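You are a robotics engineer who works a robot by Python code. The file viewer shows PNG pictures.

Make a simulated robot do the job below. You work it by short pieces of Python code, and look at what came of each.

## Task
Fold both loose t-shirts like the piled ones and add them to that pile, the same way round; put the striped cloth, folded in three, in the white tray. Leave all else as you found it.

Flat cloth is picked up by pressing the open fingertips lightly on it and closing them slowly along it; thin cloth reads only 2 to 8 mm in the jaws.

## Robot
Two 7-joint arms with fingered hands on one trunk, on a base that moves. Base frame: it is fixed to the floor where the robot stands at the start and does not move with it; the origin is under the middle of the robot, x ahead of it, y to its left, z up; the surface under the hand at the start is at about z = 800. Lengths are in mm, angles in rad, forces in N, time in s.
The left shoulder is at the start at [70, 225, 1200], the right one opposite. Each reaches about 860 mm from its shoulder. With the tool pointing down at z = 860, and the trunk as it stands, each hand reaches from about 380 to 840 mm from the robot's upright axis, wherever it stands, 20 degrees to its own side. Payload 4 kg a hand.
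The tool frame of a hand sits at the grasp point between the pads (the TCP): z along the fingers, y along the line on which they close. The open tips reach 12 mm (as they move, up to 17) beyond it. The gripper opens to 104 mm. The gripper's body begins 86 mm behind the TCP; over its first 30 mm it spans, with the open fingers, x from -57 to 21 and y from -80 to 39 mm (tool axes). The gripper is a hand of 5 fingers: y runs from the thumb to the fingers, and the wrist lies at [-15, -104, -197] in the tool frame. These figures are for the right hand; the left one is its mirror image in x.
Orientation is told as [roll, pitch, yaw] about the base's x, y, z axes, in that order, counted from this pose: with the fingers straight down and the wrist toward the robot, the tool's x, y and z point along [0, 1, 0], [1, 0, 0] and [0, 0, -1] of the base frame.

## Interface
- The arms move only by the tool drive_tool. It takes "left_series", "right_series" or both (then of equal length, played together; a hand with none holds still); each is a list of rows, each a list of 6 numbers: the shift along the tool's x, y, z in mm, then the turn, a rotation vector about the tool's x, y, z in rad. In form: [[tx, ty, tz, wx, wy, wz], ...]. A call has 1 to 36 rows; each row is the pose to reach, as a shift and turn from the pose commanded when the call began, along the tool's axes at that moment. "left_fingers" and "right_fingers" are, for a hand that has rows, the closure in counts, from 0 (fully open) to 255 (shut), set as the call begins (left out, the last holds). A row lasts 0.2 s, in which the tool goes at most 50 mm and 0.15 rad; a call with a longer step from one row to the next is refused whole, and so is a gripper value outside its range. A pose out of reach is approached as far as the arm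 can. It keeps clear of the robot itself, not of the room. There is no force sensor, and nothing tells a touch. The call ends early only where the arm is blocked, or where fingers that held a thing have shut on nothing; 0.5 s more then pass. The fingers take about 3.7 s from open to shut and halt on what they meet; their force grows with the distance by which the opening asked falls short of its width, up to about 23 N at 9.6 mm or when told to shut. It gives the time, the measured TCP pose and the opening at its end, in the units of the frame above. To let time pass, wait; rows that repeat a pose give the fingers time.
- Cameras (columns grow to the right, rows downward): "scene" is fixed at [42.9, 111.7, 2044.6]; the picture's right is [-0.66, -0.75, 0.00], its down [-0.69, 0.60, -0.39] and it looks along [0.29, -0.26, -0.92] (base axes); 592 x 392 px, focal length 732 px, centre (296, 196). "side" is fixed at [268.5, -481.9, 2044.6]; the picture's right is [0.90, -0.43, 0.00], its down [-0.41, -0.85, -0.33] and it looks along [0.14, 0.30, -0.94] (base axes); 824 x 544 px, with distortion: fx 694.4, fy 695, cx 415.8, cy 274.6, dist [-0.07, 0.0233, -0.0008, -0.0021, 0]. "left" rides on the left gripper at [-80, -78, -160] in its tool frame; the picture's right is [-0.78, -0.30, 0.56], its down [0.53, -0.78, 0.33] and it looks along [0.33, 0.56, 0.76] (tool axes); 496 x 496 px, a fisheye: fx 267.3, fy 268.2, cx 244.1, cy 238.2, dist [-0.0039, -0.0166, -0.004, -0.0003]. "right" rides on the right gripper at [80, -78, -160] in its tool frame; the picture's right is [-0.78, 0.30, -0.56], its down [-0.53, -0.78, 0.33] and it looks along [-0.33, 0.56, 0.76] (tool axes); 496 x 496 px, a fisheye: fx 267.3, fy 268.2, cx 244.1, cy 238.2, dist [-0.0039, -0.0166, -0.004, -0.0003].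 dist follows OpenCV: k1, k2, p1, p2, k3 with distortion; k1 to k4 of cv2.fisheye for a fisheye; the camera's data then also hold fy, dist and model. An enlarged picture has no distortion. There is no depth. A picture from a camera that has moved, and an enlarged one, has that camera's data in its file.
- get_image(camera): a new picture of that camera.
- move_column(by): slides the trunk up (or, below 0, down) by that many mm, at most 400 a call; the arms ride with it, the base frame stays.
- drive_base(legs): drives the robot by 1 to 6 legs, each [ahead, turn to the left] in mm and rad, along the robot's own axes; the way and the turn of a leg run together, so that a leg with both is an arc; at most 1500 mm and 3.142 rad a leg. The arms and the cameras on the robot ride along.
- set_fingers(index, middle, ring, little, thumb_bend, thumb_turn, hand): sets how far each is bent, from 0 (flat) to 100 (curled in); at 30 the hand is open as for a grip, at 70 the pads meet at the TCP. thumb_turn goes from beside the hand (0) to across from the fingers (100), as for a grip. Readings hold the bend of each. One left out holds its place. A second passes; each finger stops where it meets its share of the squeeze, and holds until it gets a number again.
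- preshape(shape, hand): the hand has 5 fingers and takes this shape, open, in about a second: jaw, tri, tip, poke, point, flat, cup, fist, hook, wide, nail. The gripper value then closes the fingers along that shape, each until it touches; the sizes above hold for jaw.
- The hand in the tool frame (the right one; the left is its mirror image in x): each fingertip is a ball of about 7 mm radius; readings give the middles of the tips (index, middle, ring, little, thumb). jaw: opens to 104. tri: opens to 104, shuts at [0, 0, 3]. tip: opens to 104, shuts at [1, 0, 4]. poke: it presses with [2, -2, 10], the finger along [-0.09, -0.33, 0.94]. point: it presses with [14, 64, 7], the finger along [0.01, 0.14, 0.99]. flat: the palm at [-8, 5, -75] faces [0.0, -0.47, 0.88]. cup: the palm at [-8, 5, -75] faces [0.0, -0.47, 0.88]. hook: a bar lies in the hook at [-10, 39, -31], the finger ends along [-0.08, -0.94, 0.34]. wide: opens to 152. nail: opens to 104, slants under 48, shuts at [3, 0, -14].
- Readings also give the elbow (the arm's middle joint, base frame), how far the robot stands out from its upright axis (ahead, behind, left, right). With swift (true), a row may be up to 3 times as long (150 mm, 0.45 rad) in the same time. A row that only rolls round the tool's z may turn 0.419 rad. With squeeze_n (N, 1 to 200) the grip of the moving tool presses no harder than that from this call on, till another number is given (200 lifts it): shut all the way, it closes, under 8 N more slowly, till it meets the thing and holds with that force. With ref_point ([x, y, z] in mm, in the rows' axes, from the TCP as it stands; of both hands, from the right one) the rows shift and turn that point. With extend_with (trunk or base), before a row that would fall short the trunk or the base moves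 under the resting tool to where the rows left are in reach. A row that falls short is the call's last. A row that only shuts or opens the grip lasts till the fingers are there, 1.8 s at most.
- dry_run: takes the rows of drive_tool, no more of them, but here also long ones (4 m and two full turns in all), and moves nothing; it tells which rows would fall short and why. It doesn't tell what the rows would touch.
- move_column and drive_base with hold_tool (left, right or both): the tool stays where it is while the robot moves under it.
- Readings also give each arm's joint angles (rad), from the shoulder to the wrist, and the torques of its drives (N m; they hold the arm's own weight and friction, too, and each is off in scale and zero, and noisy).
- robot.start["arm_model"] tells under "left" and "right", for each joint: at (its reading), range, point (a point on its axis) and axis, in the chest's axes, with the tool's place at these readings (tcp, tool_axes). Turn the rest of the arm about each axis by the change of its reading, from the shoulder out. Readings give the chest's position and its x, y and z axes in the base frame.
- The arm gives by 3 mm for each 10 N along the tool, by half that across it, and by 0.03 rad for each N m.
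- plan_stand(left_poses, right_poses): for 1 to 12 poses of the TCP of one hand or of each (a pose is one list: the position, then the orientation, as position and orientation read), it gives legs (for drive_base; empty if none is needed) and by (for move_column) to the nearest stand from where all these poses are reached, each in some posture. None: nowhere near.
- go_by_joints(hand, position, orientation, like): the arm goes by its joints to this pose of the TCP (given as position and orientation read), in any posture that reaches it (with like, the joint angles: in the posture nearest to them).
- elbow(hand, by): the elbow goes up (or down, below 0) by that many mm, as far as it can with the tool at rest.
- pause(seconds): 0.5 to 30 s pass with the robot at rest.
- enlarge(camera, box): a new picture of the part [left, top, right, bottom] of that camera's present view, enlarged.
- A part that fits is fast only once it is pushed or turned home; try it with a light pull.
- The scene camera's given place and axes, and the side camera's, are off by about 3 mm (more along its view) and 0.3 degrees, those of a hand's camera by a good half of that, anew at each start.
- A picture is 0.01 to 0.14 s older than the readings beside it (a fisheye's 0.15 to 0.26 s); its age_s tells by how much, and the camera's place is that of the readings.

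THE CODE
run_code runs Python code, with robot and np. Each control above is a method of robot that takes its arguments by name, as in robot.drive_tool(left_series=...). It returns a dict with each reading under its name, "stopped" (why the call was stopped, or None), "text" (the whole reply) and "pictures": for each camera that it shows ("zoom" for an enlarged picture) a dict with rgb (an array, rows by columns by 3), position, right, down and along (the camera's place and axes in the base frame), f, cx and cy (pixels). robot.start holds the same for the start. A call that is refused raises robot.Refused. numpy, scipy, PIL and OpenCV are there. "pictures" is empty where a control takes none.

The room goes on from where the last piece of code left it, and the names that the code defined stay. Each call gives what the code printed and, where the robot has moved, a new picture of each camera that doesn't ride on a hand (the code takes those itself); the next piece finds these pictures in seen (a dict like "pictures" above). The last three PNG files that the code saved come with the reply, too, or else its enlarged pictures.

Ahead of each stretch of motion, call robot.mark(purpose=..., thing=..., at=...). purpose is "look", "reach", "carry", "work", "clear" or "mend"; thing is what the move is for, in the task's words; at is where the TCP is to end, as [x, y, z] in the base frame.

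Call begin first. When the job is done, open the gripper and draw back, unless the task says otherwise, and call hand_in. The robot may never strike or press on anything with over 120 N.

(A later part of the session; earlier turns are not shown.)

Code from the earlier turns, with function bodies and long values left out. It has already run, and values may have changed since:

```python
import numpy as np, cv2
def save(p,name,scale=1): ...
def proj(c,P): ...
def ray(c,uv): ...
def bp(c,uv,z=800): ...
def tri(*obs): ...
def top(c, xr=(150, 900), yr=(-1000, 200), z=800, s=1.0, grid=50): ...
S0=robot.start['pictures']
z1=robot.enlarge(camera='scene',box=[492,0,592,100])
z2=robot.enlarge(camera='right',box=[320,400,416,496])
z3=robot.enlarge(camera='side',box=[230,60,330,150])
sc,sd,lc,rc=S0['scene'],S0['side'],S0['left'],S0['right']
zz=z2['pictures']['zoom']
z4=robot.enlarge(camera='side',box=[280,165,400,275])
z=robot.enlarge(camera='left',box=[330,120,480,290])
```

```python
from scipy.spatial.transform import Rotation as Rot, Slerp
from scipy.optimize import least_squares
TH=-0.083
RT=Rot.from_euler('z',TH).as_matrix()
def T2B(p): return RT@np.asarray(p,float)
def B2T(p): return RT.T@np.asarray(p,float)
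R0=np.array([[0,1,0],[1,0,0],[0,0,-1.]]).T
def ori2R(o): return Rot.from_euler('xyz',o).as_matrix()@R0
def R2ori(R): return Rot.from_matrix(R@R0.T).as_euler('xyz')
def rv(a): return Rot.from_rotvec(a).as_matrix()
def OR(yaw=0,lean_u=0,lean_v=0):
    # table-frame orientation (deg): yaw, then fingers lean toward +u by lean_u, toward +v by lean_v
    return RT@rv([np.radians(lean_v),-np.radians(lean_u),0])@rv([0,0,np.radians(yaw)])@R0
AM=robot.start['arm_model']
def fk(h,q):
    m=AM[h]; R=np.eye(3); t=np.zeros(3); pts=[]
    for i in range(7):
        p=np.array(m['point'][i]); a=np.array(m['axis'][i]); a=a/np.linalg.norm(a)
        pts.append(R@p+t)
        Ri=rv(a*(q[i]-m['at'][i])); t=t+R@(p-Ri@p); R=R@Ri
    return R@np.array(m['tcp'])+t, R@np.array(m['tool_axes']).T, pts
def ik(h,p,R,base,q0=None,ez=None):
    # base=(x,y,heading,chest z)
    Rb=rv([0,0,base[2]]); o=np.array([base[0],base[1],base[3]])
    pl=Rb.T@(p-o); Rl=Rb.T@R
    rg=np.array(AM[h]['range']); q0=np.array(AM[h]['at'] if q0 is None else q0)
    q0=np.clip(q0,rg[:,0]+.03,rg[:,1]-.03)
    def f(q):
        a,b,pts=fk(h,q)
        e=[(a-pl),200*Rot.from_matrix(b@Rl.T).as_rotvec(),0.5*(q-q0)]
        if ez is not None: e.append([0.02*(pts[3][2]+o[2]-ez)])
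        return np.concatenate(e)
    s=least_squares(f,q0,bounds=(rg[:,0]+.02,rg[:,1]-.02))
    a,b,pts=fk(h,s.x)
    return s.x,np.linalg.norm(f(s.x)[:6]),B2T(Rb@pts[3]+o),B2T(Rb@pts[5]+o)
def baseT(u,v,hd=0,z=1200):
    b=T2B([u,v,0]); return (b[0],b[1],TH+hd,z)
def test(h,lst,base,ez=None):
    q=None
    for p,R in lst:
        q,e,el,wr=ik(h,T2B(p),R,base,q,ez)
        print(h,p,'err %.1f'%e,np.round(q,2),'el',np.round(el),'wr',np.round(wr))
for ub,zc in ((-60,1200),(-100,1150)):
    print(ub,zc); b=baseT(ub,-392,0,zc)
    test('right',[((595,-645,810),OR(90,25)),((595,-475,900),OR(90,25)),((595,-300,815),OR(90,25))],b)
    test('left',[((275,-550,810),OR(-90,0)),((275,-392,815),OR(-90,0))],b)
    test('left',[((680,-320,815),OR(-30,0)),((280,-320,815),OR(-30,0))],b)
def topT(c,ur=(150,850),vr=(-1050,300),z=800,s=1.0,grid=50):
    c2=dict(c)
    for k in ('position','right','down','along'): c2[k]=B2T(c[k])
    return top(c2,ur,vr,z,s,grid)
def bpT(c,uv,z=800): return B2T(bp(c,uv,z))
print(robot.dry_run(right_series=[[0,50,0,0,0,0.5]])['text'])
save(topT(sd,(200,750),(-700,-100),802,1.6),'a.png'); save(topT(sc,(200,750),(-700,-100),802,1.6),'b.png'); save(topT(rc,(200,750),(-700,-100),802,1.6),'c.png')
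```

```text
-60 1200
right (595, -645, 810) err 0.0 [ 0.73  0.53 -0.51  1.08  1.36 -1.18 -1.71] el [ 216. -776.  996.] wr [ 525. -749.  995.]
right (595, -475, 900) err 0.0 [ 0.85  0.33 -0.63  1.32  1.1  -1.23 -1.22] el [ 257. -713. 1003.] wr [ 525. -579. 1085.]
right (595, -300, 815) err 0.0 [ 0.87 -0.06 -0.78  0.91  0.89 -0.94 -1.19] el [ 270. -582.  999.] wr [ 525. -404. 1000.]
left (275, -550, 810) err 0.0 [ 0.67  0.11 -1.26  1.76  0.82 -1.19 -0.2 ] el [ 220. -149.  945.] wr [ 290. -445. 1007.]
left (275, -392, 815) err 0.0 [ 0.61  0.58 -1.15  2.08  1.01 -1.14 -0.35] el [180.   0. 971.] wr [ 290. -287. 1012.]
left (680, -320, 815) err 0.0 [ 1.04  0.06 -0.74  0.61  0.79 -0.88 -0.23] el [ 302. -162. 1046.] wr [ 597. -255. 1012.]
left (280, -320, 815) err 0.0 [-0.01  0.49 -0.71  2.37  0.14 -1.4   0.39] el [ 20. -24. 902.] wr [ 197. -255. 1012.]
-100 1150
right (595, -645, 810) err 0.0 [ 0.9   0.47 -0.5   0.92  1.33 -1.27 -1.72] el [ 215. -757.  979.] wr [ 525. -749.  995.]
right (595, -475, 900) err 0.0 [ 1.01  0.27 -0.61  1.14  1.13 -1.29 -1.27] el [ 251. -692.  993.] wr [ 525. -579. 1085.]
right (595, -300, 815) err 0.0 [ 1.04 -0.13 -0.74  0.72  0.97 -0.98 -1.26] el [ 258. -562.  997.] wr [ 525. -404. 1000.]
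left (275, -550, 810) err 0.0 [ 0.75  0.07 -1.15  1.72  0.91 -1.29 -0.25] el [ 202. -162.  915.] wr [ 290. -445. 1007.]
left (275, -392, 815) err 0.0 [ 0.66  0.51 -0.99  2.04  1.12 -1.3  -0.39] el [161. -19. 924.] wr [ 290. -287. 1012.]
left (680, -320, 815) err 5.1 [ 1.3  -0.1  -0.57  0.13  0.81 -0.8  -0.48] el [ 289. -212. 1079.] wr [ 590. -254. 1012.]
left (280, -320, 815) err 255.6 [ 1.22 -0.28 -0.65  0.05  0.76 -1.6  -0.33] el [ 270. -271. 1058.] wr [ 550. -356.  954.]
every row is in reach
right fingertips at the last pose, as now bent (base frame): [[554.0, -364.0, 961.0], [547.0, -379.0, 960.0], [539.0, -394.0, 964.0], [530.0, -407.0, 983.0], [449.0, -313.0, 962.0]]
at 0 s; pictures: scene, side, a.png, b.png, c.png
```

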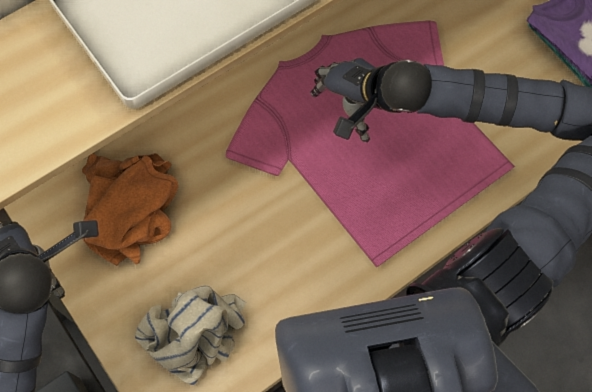

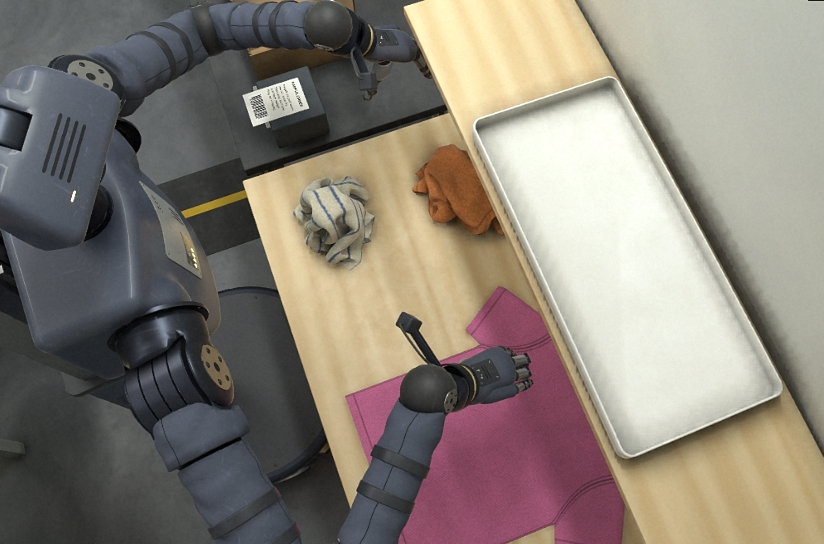

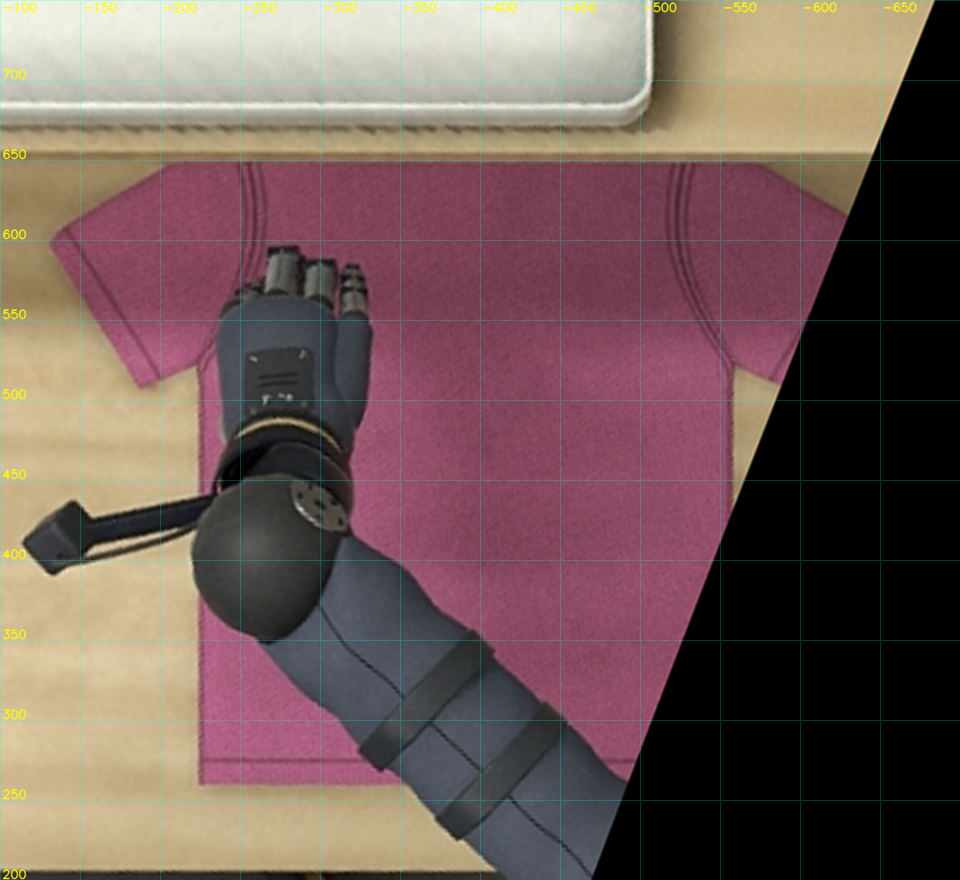

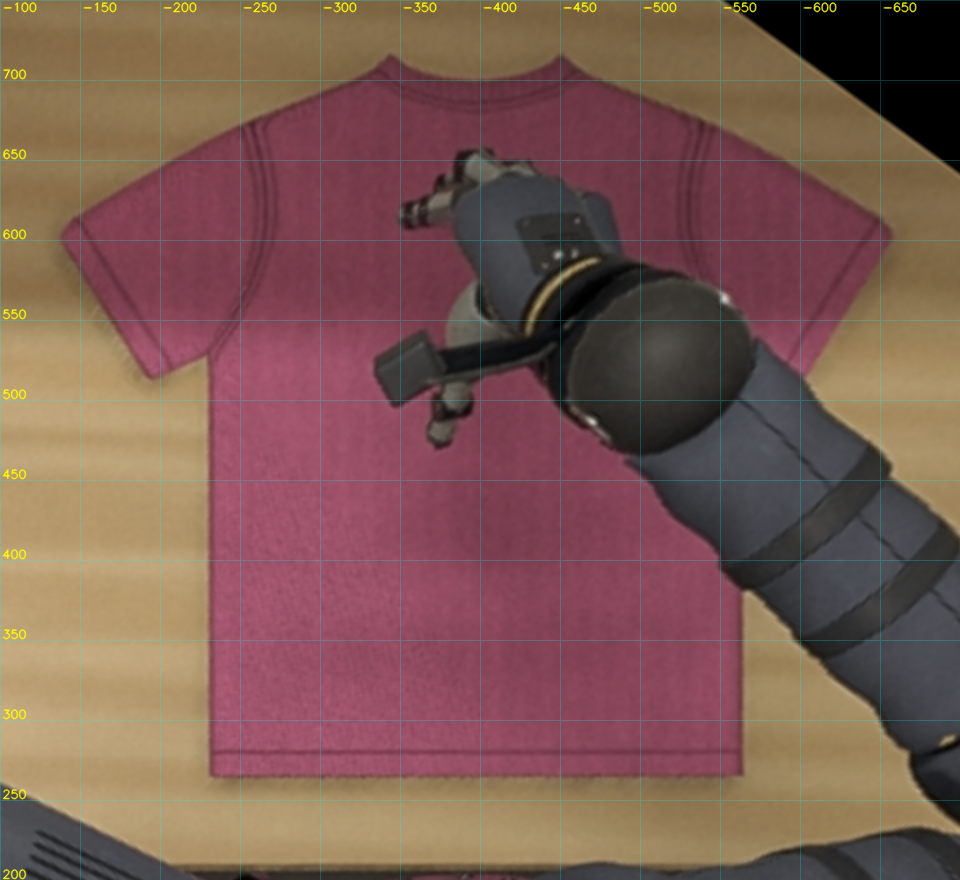

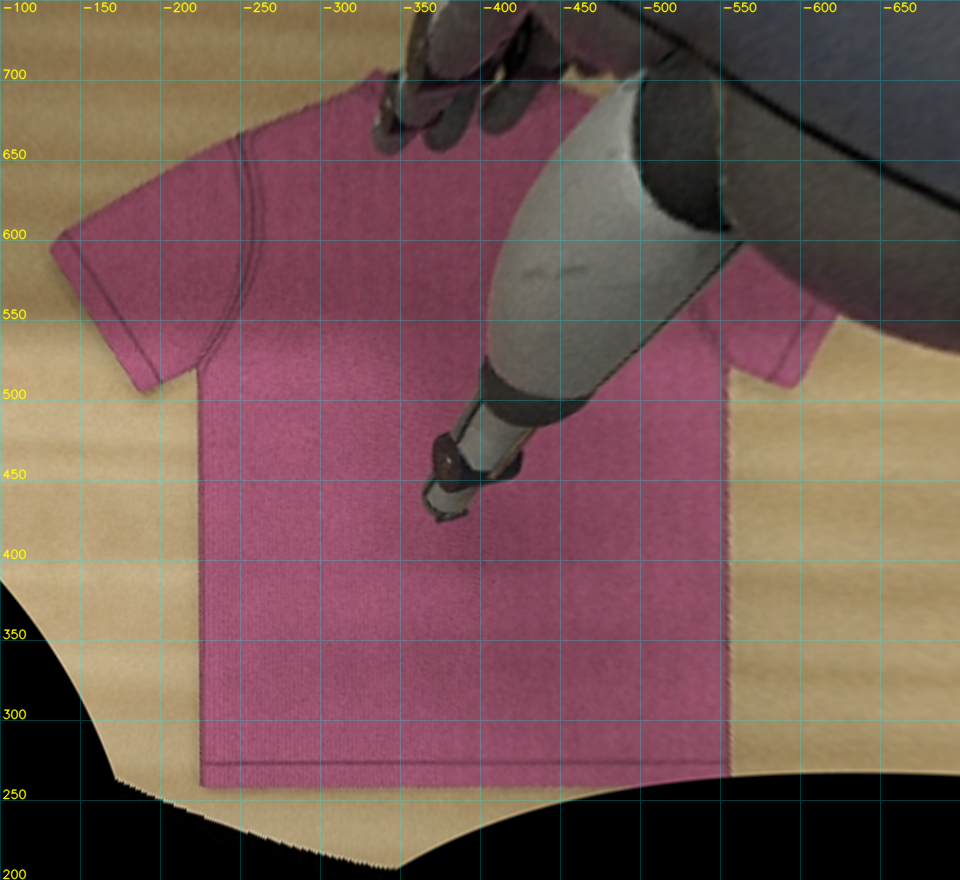

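```python
print('label',tri((sd,(297,77)),(lc,(226,456))))
for uv in [(354,8),(352,0),(249,52)]:
    print('box',uv,tri((sd,uv),(lc,(207,374))),tri((sd,uv),(lc,(160,375))))
z=robot.enlarge(camera='side',box=[150,0,450,200]); save(z['pictures']['zoom'],'a.png')
def simlegs(p,legs):
    u,v,h=p
    for d,a in legs:
        c=d*(np.sinc(a/2/np.pi)); u+=c*np.cos(h+a/2); v+=c*np.sin(h+a/2); h+=a
        print(round(u),round(v),round(h,3))
simlegs((-2.8,0,0.083),[[-130,1.3],[-380,0],[110,-1.383]])
```

```text
label (array([409.48755328, 363.87560898, 868.39234505]), [2.0, 2.0])
box (354, 8) (array([585.52288785, 527.01341358, 732.17574858]), [50.9, 50.9]) (array([579.80773837, 509.05561867, 821.32344794]), [14.6, 14.6])
box (352, 0) (array([558.64695126, 431.57013375, 857.97764013]), [58.9, 58.9]) (array([596.19039409, 572.5672795 , 770.20104908]), [16.8, 16.8])
box (249, 52) (array([ 301.72455802, -488.00012481, 1938.35416679]), [77.1, 77.1]) (array([ 403.84494419,  180.62274743, 1145.73191151]), [92.1, 92.1])
-93 -81 1.383
-164 -454 1.383
-86 -390 0.0
at 0 s; pictures: a.png
```

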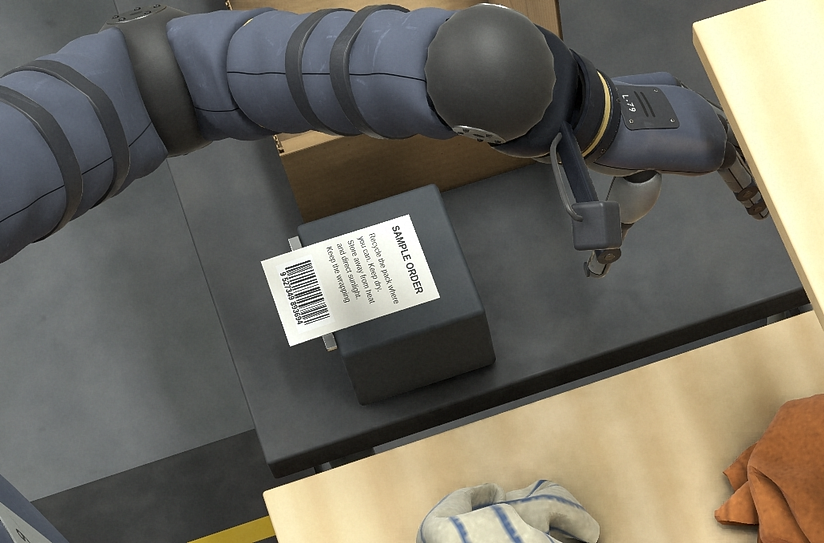

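```python
ST={}
CMD={}
def upd(r,reset=False):
    ST.update({k:v for k,v in r.items() if k not in('pictures',)})
    if reset:
        for h in('left','right'): CMD[h]=(np.array(r[h+'_position'],float),ori2R(r[h+'_orientation']))
    return r
def show(r=None):
    r=r or ST
    x,y,hd=r['robot x, y, heading']; b=B2T([x,y,0])
    print('t',r['time'],'stopped',r['stopped'],'base',np.round(b[:2]),round(hd-TH,3),'chest z',r['chest position'][2])
    for h in('left','right'):
        p=B2T(r[h+'_position']); s=''
        if h in CMD: s='dev '+str(np.round(p-B2T(CMD[h][0]),1))
        print(h,np.round(p,1),s,'w',r[h+'_grip_width'],'el',np.round(B2T(r[h+'_elbow'])),'q',np.round(r[h+'_joint angles'],2))
def tips(h,r=None):
    r=r or ST
    R=ori2R(r[h+'_orientation']); p=np.array(r[h+'_position'])
    return np.array([B2T(p+R@np.array(t)) for t in r[h+'_fingertips']])
def pic(c): return robot.get_image(camera=c)['pictures'][c]
def zoom(c,box): return robot.enlarge(camera=c,box=[int(b) for b in box])['pictures']['zoom']
robot.mark(purpose='reach',thing='pink t-shirt',at=list(T2B([375,-732,964])))
r=upd(robot.drive_base(legs=[[-130,1.3],[-390,0],[125,-1.383]]),True)
print(r['text']); show()
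Lp=pic('left'); Rp=pic('right'); save(Lp,'a.png',1.5); save(Rp,'b.png',1.5)
```

```text
time: 14.6
left_position: [467.0, -244.8, 985.6]
left_orientation: [-0.002, 0.0, -0.096]
left_grip_width: 103.9
left_shape: jaw
left_bend: [30.0, 30.0, 30.0, 31.0, 30.0, 97.0]
left_fingertips: [[-5.4, 57.1, 3.4], [10.9, 58.6, 4.0], [28.6, 59.5, -0.4], [43.1, 57.0, -19.0], [-0.5, -58.4, 2.0]]
left_joint angles: [0.826, 0.648, -0.667, 2.005, 0.621, -1.695, 0.787]
left_joint torques: [13.12, 3.58, 5.62, 0.91, -0.7, 0.62, 0.01]
left_elbow: [218.0, 6.0, 1028.0]
right_position: [314.8, -762.4, 964.3]
right_orientation: [0.0, 0.0, -0.096]
right_grip_width: 103.7
right_shape: jaw
right_bend: [30.0, 30.0, 30.0, 30.0, 30.0, 97.0]
right_fingertips: [[6.1, 57.7, 3.1], [-10.7, 59.0, 4.3], [-27.6, 59.0, -0.4], [-42.3, 57.1, -19.5], [0.0, -59.0, 1.9]]
right_joint angles: [0.229, 1.398, -0.284, 2.265, 0.955, -1.166, 0.81]
right_joint torques: [7.04, 10.72, 6.35, 0.54, -0.61, 0.48, -0.16]
right_elbow: [-52.0, -935.0, 1144.0]
trunk travel left (down, up): [-695.0, 245.0]
robot x, y, heading: [-102.5, -380.2, -0.098]
stands out: [630.0, 270.0, 490.0, 620.0]
chest position: [-100.6, -378.7, 1200.0]
chest axes: [[0.9953, -0.0971, -0.0001], [0.0971, 0.9953, -0.0002], [0.0001, 0.0002, 1.0]]
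t 14.6 stopped None base [ -71. -387.] -0.015 chest z 1200.0
left [ 485.7 -205.2  985.6] dev [0. 0. 0.] w 103.9 el [ 217.   24. 1028.] q [ 0.83  0.65 -0.67  2.    0.62 -1.7   0.79]
right [ 376.9 -733.7  964.3] dev [0. 0. 0.] w 103.7 el [  26. -936. 1144.] q [ 0.23  1.4  -0.28  2.26  0.96 -1.17  0.81]
at 15 s; pictures: scene, side, a.png, b.png
```

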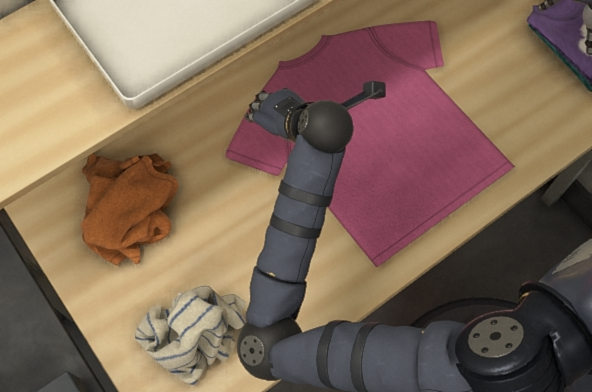

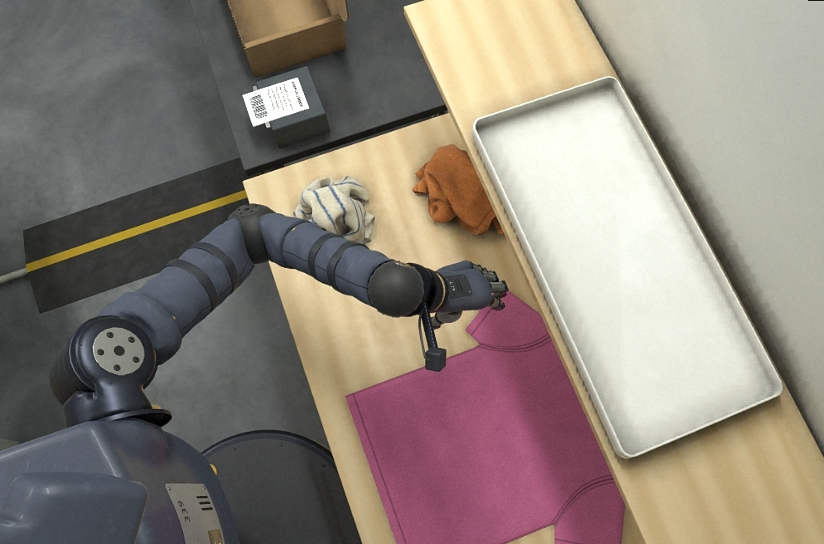

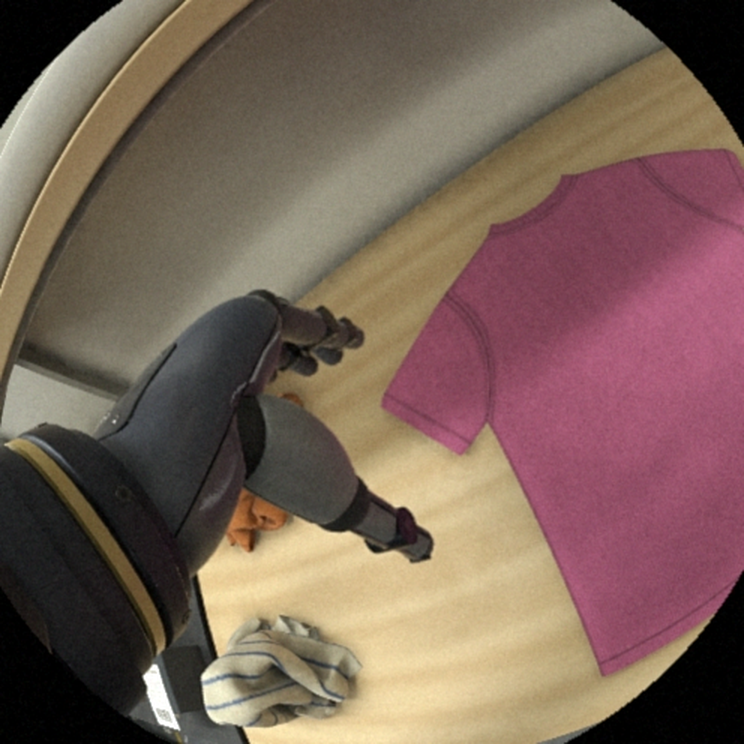

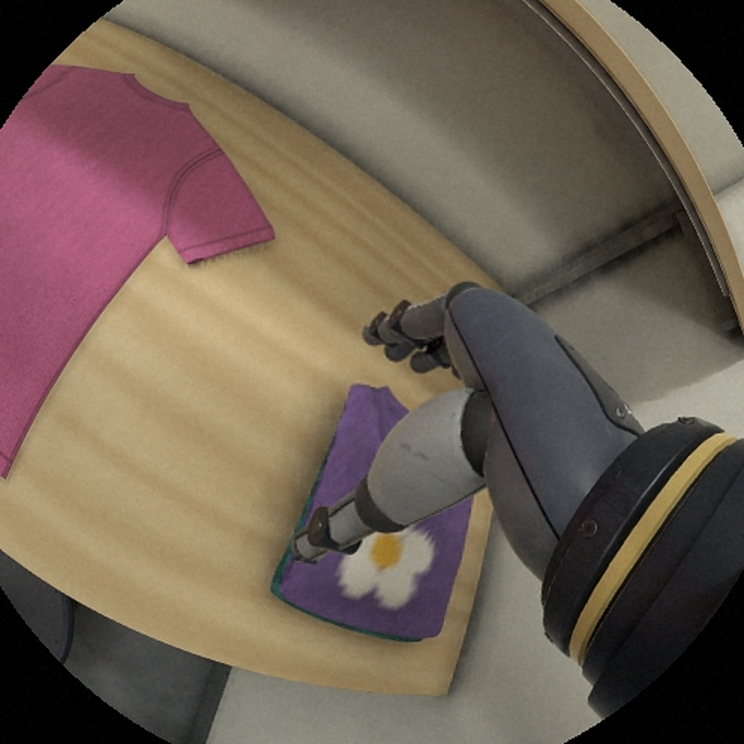

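```python
zp=zoom('right',[165,240,365,440]); save(zp,'a.png',2)
print('flower centre',tri((Rp,(386/1.5,552/1.5)),(zz,(125,270))))
print('flower centre T',B2T(tri((Rp,(386/1.5,552/1.5)),(zz,(125,270)))[0]))
zs=z1['pictures']['zoom']
P=tri((Rp,(386/1.5,387/1.5)),(zs,(360,21)));print('collar pt',B2T(P[0]),P[1])
P=tri((Rp,(352/1.5,385/1.5)),(zs,(336,80)));print('far-left',B2T(P[0]),P[1])
save(topT(zp,(200,550),(-1060,-700),832,2.5),'b.png')
print('table corner',bpT(Rp,(448/1.5,695/1.5)), bpT(zz,(171,445)))
print('sleeve',bpT(Rp,(274/1.5,238/1.5),802),bpT(Rp,(189/1.5,264/1.5),802),'hem',bpT(Rp,(3/1.5,477/1.5),802))
print('L sleeve',bpT(Lp,(383/1.5,407/1.5),802),bpT(Lp,(463/1.5,454/1.5),802),'hem',bpT(Lp,(602/1.5,675/1.5),802))
print(B2T(tri((Lp,(602/1.5,675/1.5)),(rc,(36,422)),(sd,(346,396)))[0]))
```

```text
flower centre (array([ 279.17607709, -892.18067782,  832.48195044]), [3.5, 3.5])
flower centre T [ 352.18100967 -865.96430661  832.48195044]
collar pt [ 499.81211715 -819.12802488  831.24683239] [5.2, 5.2]
far-left [ 477.84608541 -780.97173742  836.74980989] [4.6, 4.6]
table corner [  207.41162607 -1035.90886415   800.        ] [  208.13224965 -1030.00428853   800.        ]
sleeve [ 594.56801885 -648.41156372  802.        ] [ 507.54717497 -595.16863661  802.        ] hem [ 259.50206938 -555.91462556  802.        ]
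L sleeve [ 595.45924065 -134.66392057  802.        ] [ 508.89166278 -191.30331723  802.        ] hem [ 263.89211941 -227.42184024  802.        ]
[ 262.14912729 -226.60083061  803.44588369]
at 15 s; pictures: a.png, b.png
```

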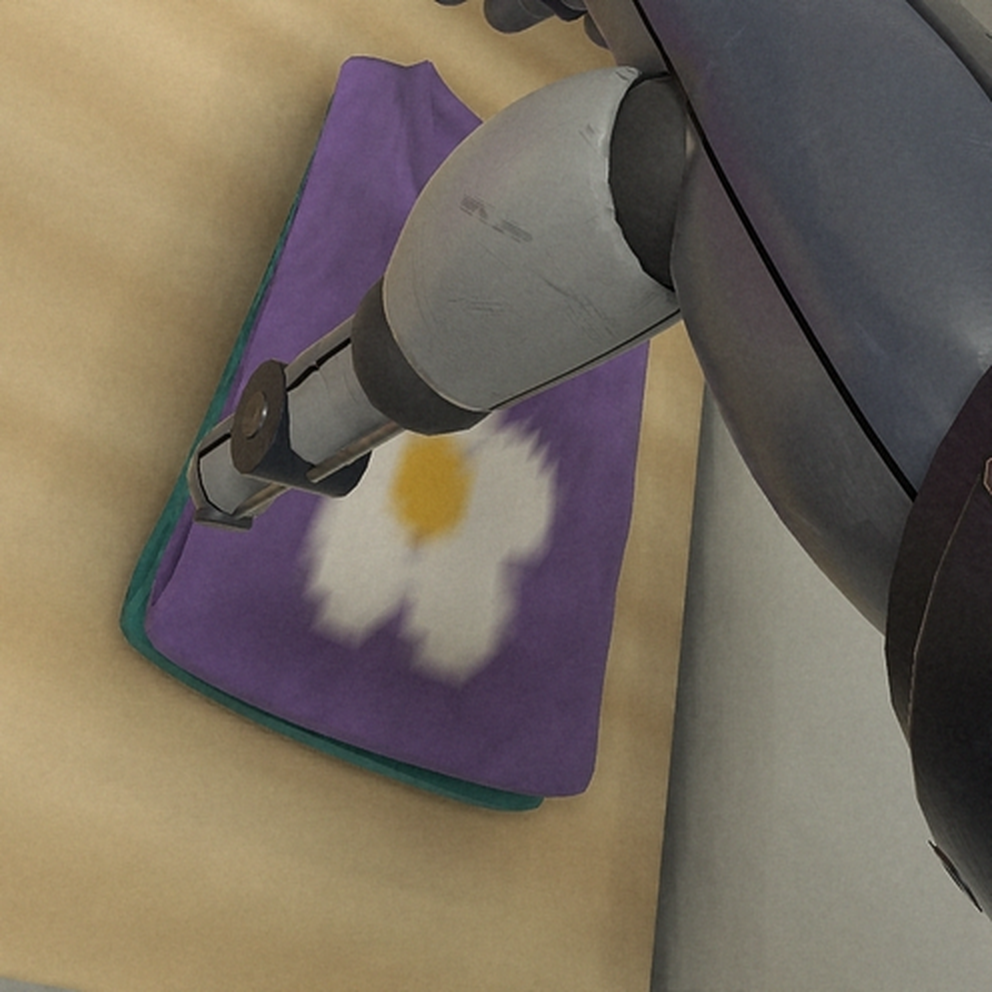

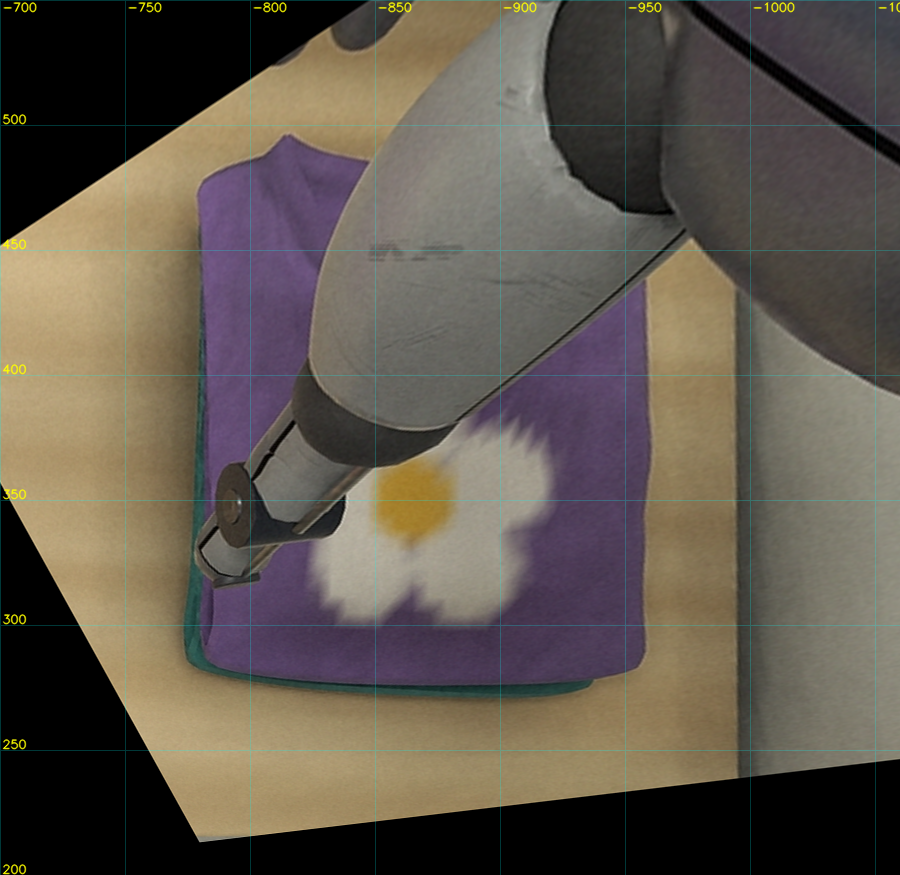

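```python
from scipy.interpolate import PchipInterpolator, CubicSpline
from scipy.spatial.transform import RotationSpline
def cur(h): return B2T(CMD[h][0]),CMD[h][1]
def bodypts(h,p,R):
    sx=1 if h=='right' else -1
    L=[((-15*sx,-104,-197),46),((80*sx,-78,-160),28),((-15*sx,-50,-130),45),((-15*sx,20,-80),35),((-15*sx,55,-45),20)]
    return [(p+B2T(R@np.array(a)),r) for a,r in L]
def shelfgap(h,p,R):
    g=1e9
    for q,r in bodypts(h,p,R):
        du=max(556-q[0],0); dz=max(1136-q[2],q[2]-1158,0); dv=max(q[1]-260,0)
        g=min(g,np.sqrt(du*du+dz*dz+dv*dv)-r)
        if -510<q[1]<10:
            du=max(568-q[0],0,q[0]-580); dz=max(1158-q[2],q[2]-1196,0); g=min(g,np.hypot(du,dz)-r)
        g=min(g,788-q[0]-r)
    return g
def plan(paths,step=40,rstep=0.13,n=None,ease=True):
    # paths: {hand:[(pT,R or None),...]}; equal numbers of waypoints are passed together
    W={}
    for h,l in paths.items():
        p,R=cur(h); P=[p]; Rs=[R]
        for a,b in l:
            P.append(np.array(a,float) if a is not None else P[-1]); Rs.append(b if b is not None else Rs[-1])
        W[h]=(np.array(P),Rot.from_matrix(np.array(Rs)))
    m=len(next(iter(W.values()))[0])
    d=np.zeros(m-1)
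    for h,(P,Rs) in W.items():
        assert len(P)==m
        d=np.maximum(d,np.linalg.norm(np.diff(P,axis=0),axis=1)/step)
        d=np.maximum(d,(Rs[1:]*Rs[:-1].inv()).magnitude()/rstep)
    d=np.maximum(d,0.3); t=np.r_[0,np.cumsum(d)]
    N=n or int(np.ceil(t[-1]+(1.5 if ease else 0)))
    while True:
        w=np.ones(N)
        if ease and N>=4: w[0]=.5; w[-1]=.35; w[-2]=.75
        ts=np.minimum(np.cumsum(w)/w.sum()*t[-1],t[-1])
        out={}; ok=True
        for h,(P,Rs) in W.items():
            pp=PchipInterpolator(t,P)(ts) if m>2 else P[0]+np.outer(ts/t[-1],P[1]-P[0])
            rr=Slerp(t,Rs)(ts)
            al=Rot.concatenate([Rs[0],rr])
            if np.linalg.norm(np.diff(np.vstack([P[0],pp]),axis=0),axis=1).max()>49 or (al[1:]*al[:-1].inv()).magnitude().max()>0.147: ok=False
            out[h]=list(zip(pp,rr.as_matrix()))
        if ok: return out
        N+=1
def rows(h,poses):
    p0,Rc=CMD[h]
    return [[float(x) for x in np.r_[Rc.T@(T2B(p)-p0),Rot.from_matrix(Rc.T@R).as_rotvec()]] for p,R in poses]
def check(pl):
    for h,l in pl.items(): print(h,len(l),'rows; shelf gap %.0f'%min(shelfgap(h,p,R) for p,R in l))
    if len(pl)==2:
        g=min(np.linalg.norm(a-b)-ra-rb for (pa,Ra),(pb,Rb) in zip(pl['left'],pl['right']) for a,ra in bodypts('left',pa,Ra) for b,rb in bodypts('right',pb,Rb))
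        print('hand gap %.0f'%g)
    N=len(next(iter(pl.values()))); idx=np.unique(np.linspace(0,N-1,min(N,36)).round().astype(int))
    t=robot.dry_run(**{h+'_series':rows(h,[l[i] for i in idx]) for h,l in pl.items()})['text']
    print('\n'.join(x for x in t.split('\n') if 'fingertips at' not in x))
    return 'every row is in reach' in t
def run(pl,lf=None,rf=None,force=False,quiet=False,**kw):
    for h,l in pl.items():
        g=min(shelfgap(h,p,R) for p,R in l)
        assert force or g>5,('shelf',h,g)
    N=len(next(iter(pl.values()))); k=int(np.ceil(N/36)); cuts=np.linspace(0,N,k+1).round().astype(int)
    for a,b in zip(cuts[:-1],cuts[1:]):
        args={h+'_series':rows(h,l[a:b]) for h,l in pl.items()}
        if a==0:
            if lf is not None: args['left_fingers']=int(lf)
            if rf is not None: args['right_fingers']=int(rf)
        r=robot.drive_tool(**args,**kw); upd(r)
        for h,l in pl.items(): CMD[h]=(T2B(l[b-1][0]),l[b-1][1])
        extra=[x for x in r['text'].split('\n') if not x.startswith(('left_','right_','time','trunk','robot x','stands','chest'))]
        if extra: print('NOTE',extra)
        if r['stopped']:
            show(); upd(r,True); raise RuntimeError('stopped: '+str(r['stopped']))
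    if not quiet: show()
    return r
def mark(purpose,thing,atT): robot.mark(purpose=purpose,thing=thing,at=[float(round(x,1)) for x in T2B(atT)])
pl=plan({'right':[((540,-655,890),OR(65,12)),((588,-627,835),OR(90,10))],'left':[((320,-470,890),OR(-65)),((279,-532,835),OR(-90))]})
if check(pl):
    mark('reach','pink t-shirt',(588,-627,835))
    r=run(pl,lf=145,rf=145)
    for h in('left','right'): print(h,r[h+'_fingertips'],'\n',np.round(tips(h),1))
    Lp=pic('left'); Rp=pic('right'); save(Lp,'a.png',1.5); save(Rp,'b.png',1.5)
```

```text
right 14 rows; shelf gap 42
left 14 rows; shelf gap 60
hand gap 155
every row is in reach
NOTE ["left joints allow a turn about the tool's z of: [1.92, -1.396]", "right joints allow a turn about the tool's z of: [3.84, -0.349]"]
t 17.8 stopped None base [ -71. -387.] -0.015 chest z 1200.1
left [ 279.  -532.6  834.8] dev [ 0.  -0.6 -0.2] w 44.9 el [ 234. -130.  964.] q [ 0.75  0.16 -1.26  1.81  0.89 -1.2  -0.16]
right [ 587.9 -627.2  834.9] dev [-0.1 -0.2 -0.1] w 44.9 el [ 259. -748. 1050.] q [ 1.    0.45 -0.74  0.78  1.48 -1.36 -1.61]
left [[-7.0, 30.4, 4.2], [10.5, 28.8, 3.5], [26.9, 30.2, 0.4], [43.8, 32.4, -12.6], [-0.7, -30.1, 3.2]] 
 [[ 272.  -563.   830.6]
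 [ 289.5 -561.4  831.3]
 [ 305.8 -562.9  834.5]
 [ 322.7 -565.1  847.5]
 [ 278.4 -502.5  831.6]]
right [[5.5, 30.1, 4.1], [-11.5, 30.6, 4.2], [-27.1, 30.1, -0.3], [-42.2, 31.2, -12.7], [0.3, -31.5, 2.5]] 
 [[ 583.1 -597.1  830.1]
 [ 599.9 -596.6  832.9]
 [ 614.5 -597.1  840.1]
 [ 627.2 -596.   854.9]
 [ 588.2 -658.7  832.2]]
at 18 s; pictures: scene, side, a.png, b.png
```

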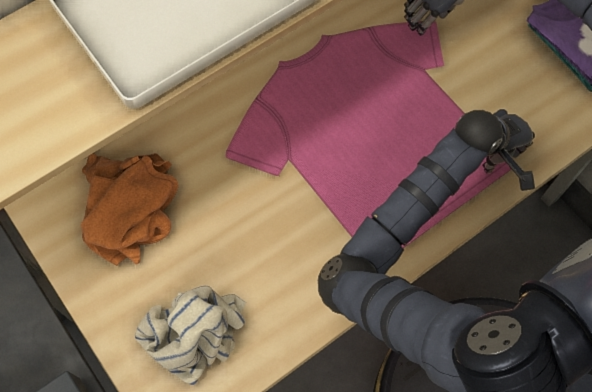

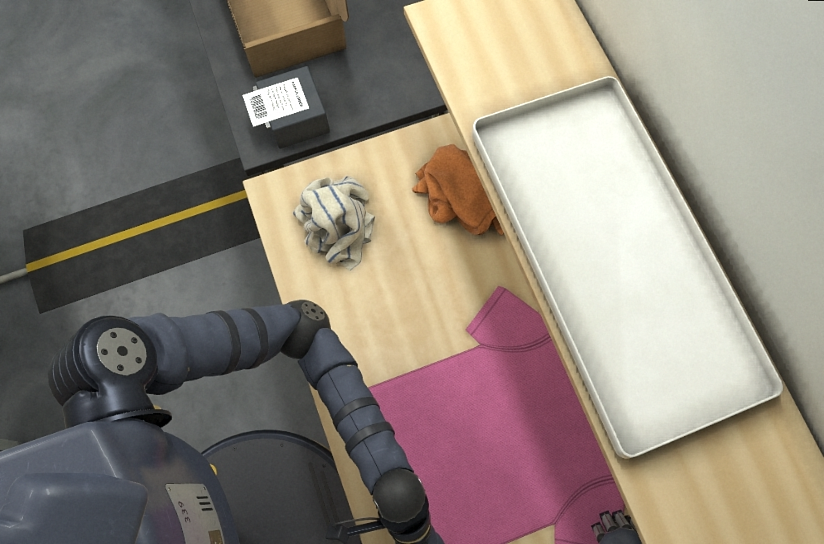

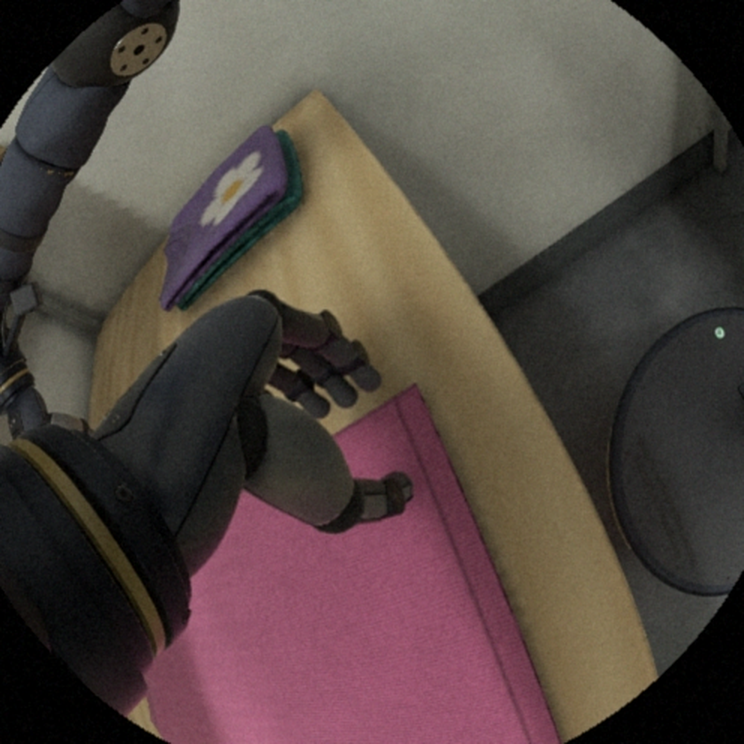

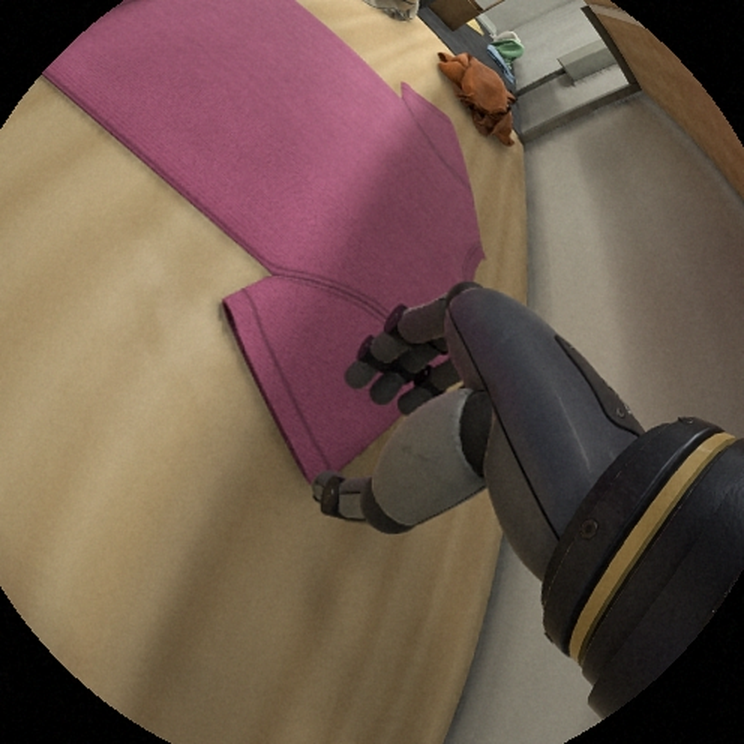

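```python
print('wall floor line',bpT(Lp,(495/1.5,311/1.5),0),bpT(Lp,(712/1.5,160/1.5),0), 'leg',bpT(Lp,(721/1.5,172/1.5),0))
za=zoom('right',[270,0,370,100]); save(za,'a.png',1.5)
zb=zoom('right',[130,180,310,360]); save(zb,'b.png',1.8)
zc=zoom('left',[95,70,215,215]); save(zc,'c.png',1.8)
for z in (800,803,806): print(z,bpT(Lp,(416/1.5,384/1.5),z),bpT(Rp,(223/1.5,299/1.5),z),bpT(Rp,(275/1.5,273/1.5),z))
```

```text
wall floor line [ 2.11511889e+02 -1.05848989e+03 -1.13686838e-13] [ -724.6263629  -1044.44708664     0.        ] leg [-707.34424233 -990.2480539     0.        ]
800 [ 261.65666328 -562.28892483  800.        ] [ 503.69343469 -595.20183564  800.        ] [ 519.56167732 -559.4145045   800.        ]
803 [ 260.69279306 -560.64312016  803.        ] [ 503.30139167 -597.07335815  803.        ] [ 518.90158965 -561.89054274  803.        ]
806 [ 259.72892283 -558.99731548  806.        ] [ 502.90934864 -598.94488066  806.        ] [ 518.24150199 -564.36658098  806.        ]
at 18 s; pictures: a.png, b.png, c.png
```

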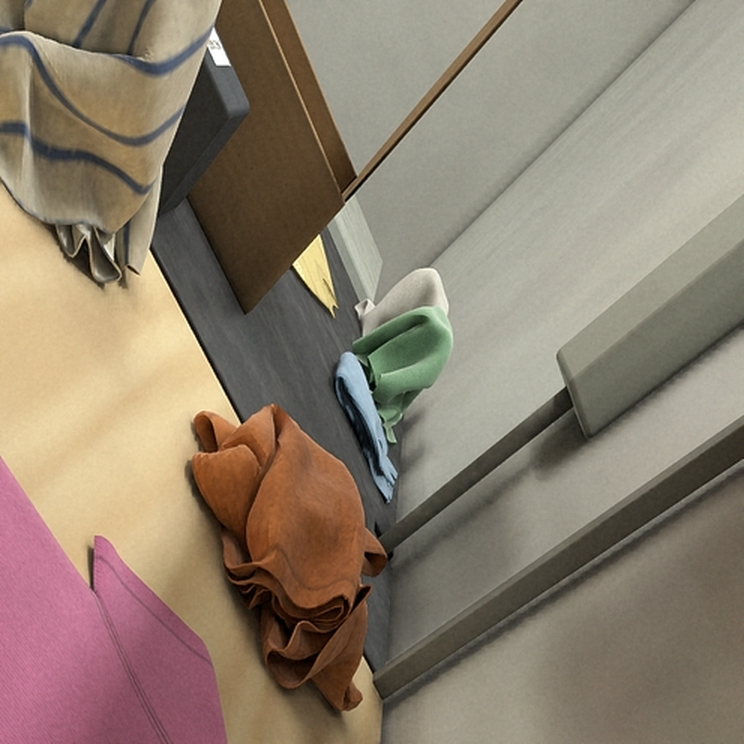

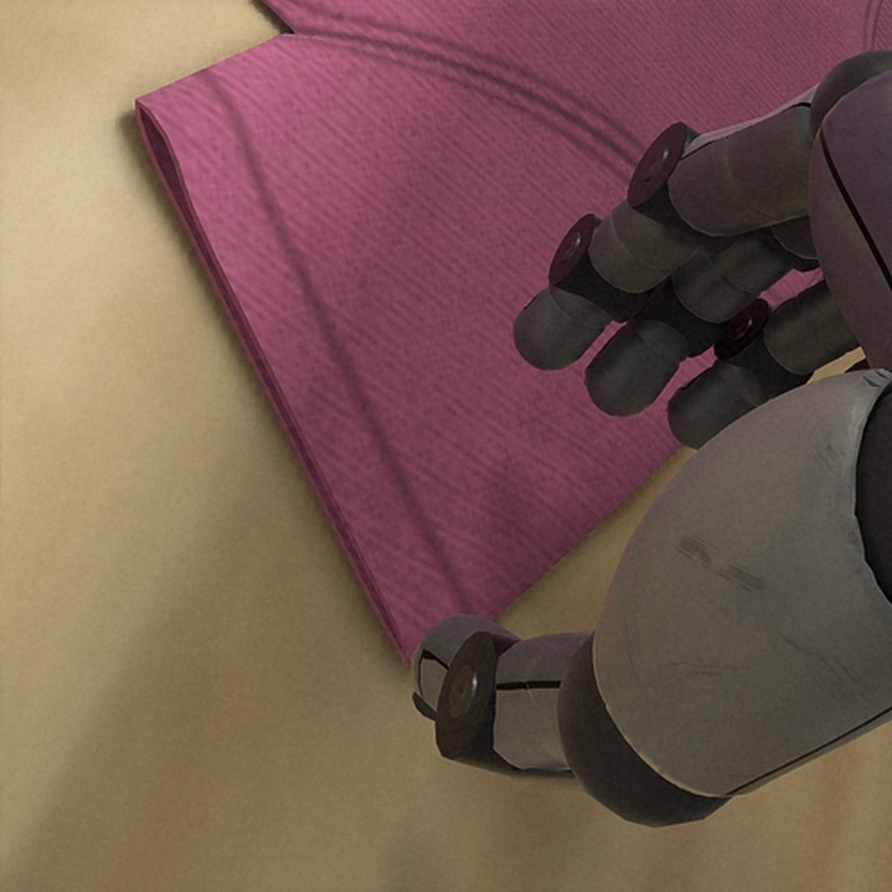

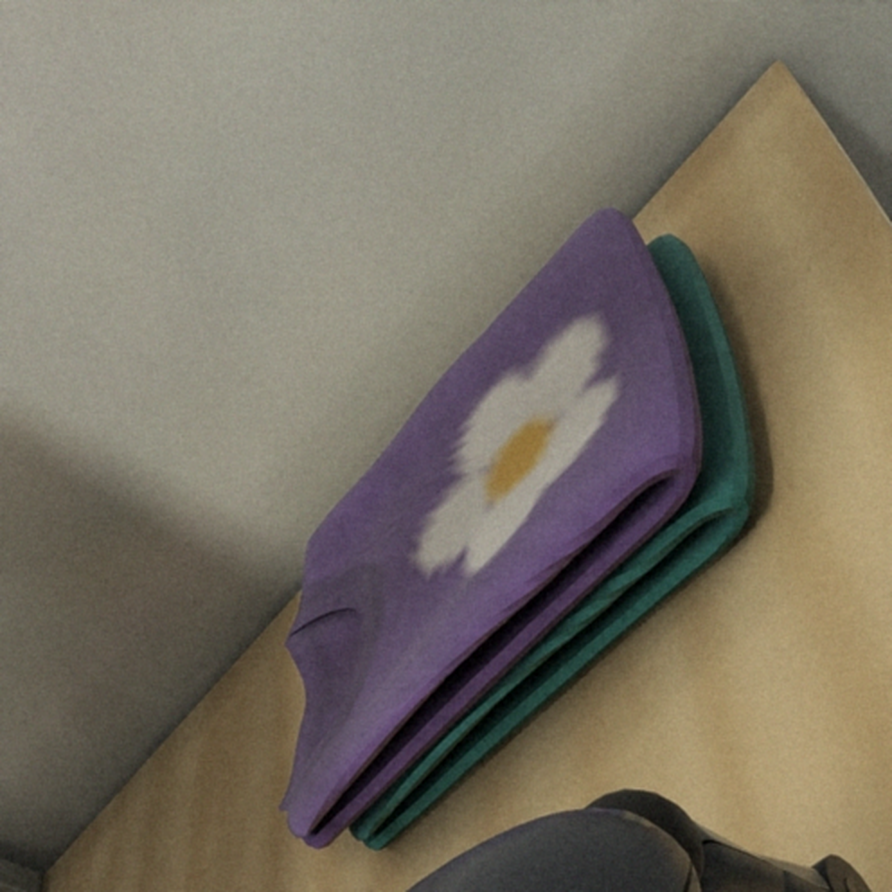

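```python
pl=plan({'right':[((587,-626,811),OR(90,8,-1))],'left':[((279,-534,811),OR(-90,0,1))]},step=8)
r=run(pl)
for h in('left','right'): print(h,r[h+'_fingertips'],r[h+'_orientation'],np.round(R2ori(CMD[h][1]),3),'\n',np.round(tips(h),1))
za=zoom('right',[160,190,310,360]); save(za,'a.png',1.5)
zb=zoom('left',[180,210,330,370]); save(zb,'b.png',1.5)
```

```text
NOTE ["left joints allow a turn about the tool's z of: [1.745, -1.396]", "right joints allow a turn about the tool's z of: [3.665, -0.175]"]
t 19.3 stopped None base [ -71. -387.] -0.015 chest z 1200.1
left [ 278.4 -534.3  812.8] dev [-0.6 -0.3  1.8] w 45.2 el [ 229. -133.  959.] q [ 0.73  0.15 -1.29  1.76  0.86 -1.17 -0.18]
right [ 587.3 -625.4  814.2] dev [0.3 0.6 3.2] w 44.9 el [ 267. -733. 1051.] q [ 1.02  0.41 -0.76  0.67  1.47 -1.35 -1.65]
left [[-5.8, 28.8, 4.1], [10.5, 28.8, 3.5], [26.9, 30.2, 0.4], [43.8, 32.4, -12.6], [-0.1, -31.2, 3.4]] [0.005, 0.016, -1.653] [ 0.     0.017 -1.654] 
 [[ 272.6 -563.   808.2]
 [ 288.9 -563.   808.9]
 [ 305.3 -564.4  812.1]
 [ 322.1 -566.8  825.1]
 [ 278.2 -503.   809.9]]
right [[6.0, 28.5, 4.4], [-11.5, 30.6, 4.2], [-27.1, 30.1, -0.3], [-42.2, 31.2, -12.7], [0.3, -31.5, 2.5]] [-0.145, 0.016, 1.49] [-0.14   0.017  1.487] 
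 [[ 581.9 -597.   808.5]
 [ 599.2 -594.8  811.2]
 [ 614.  -595.1  817.9]
 [ 627.1 -593.8  832.4]
 [ 587.4 -656.9  812.2]]
at 19 s; pictures: scene, side, a.png, b.png
```

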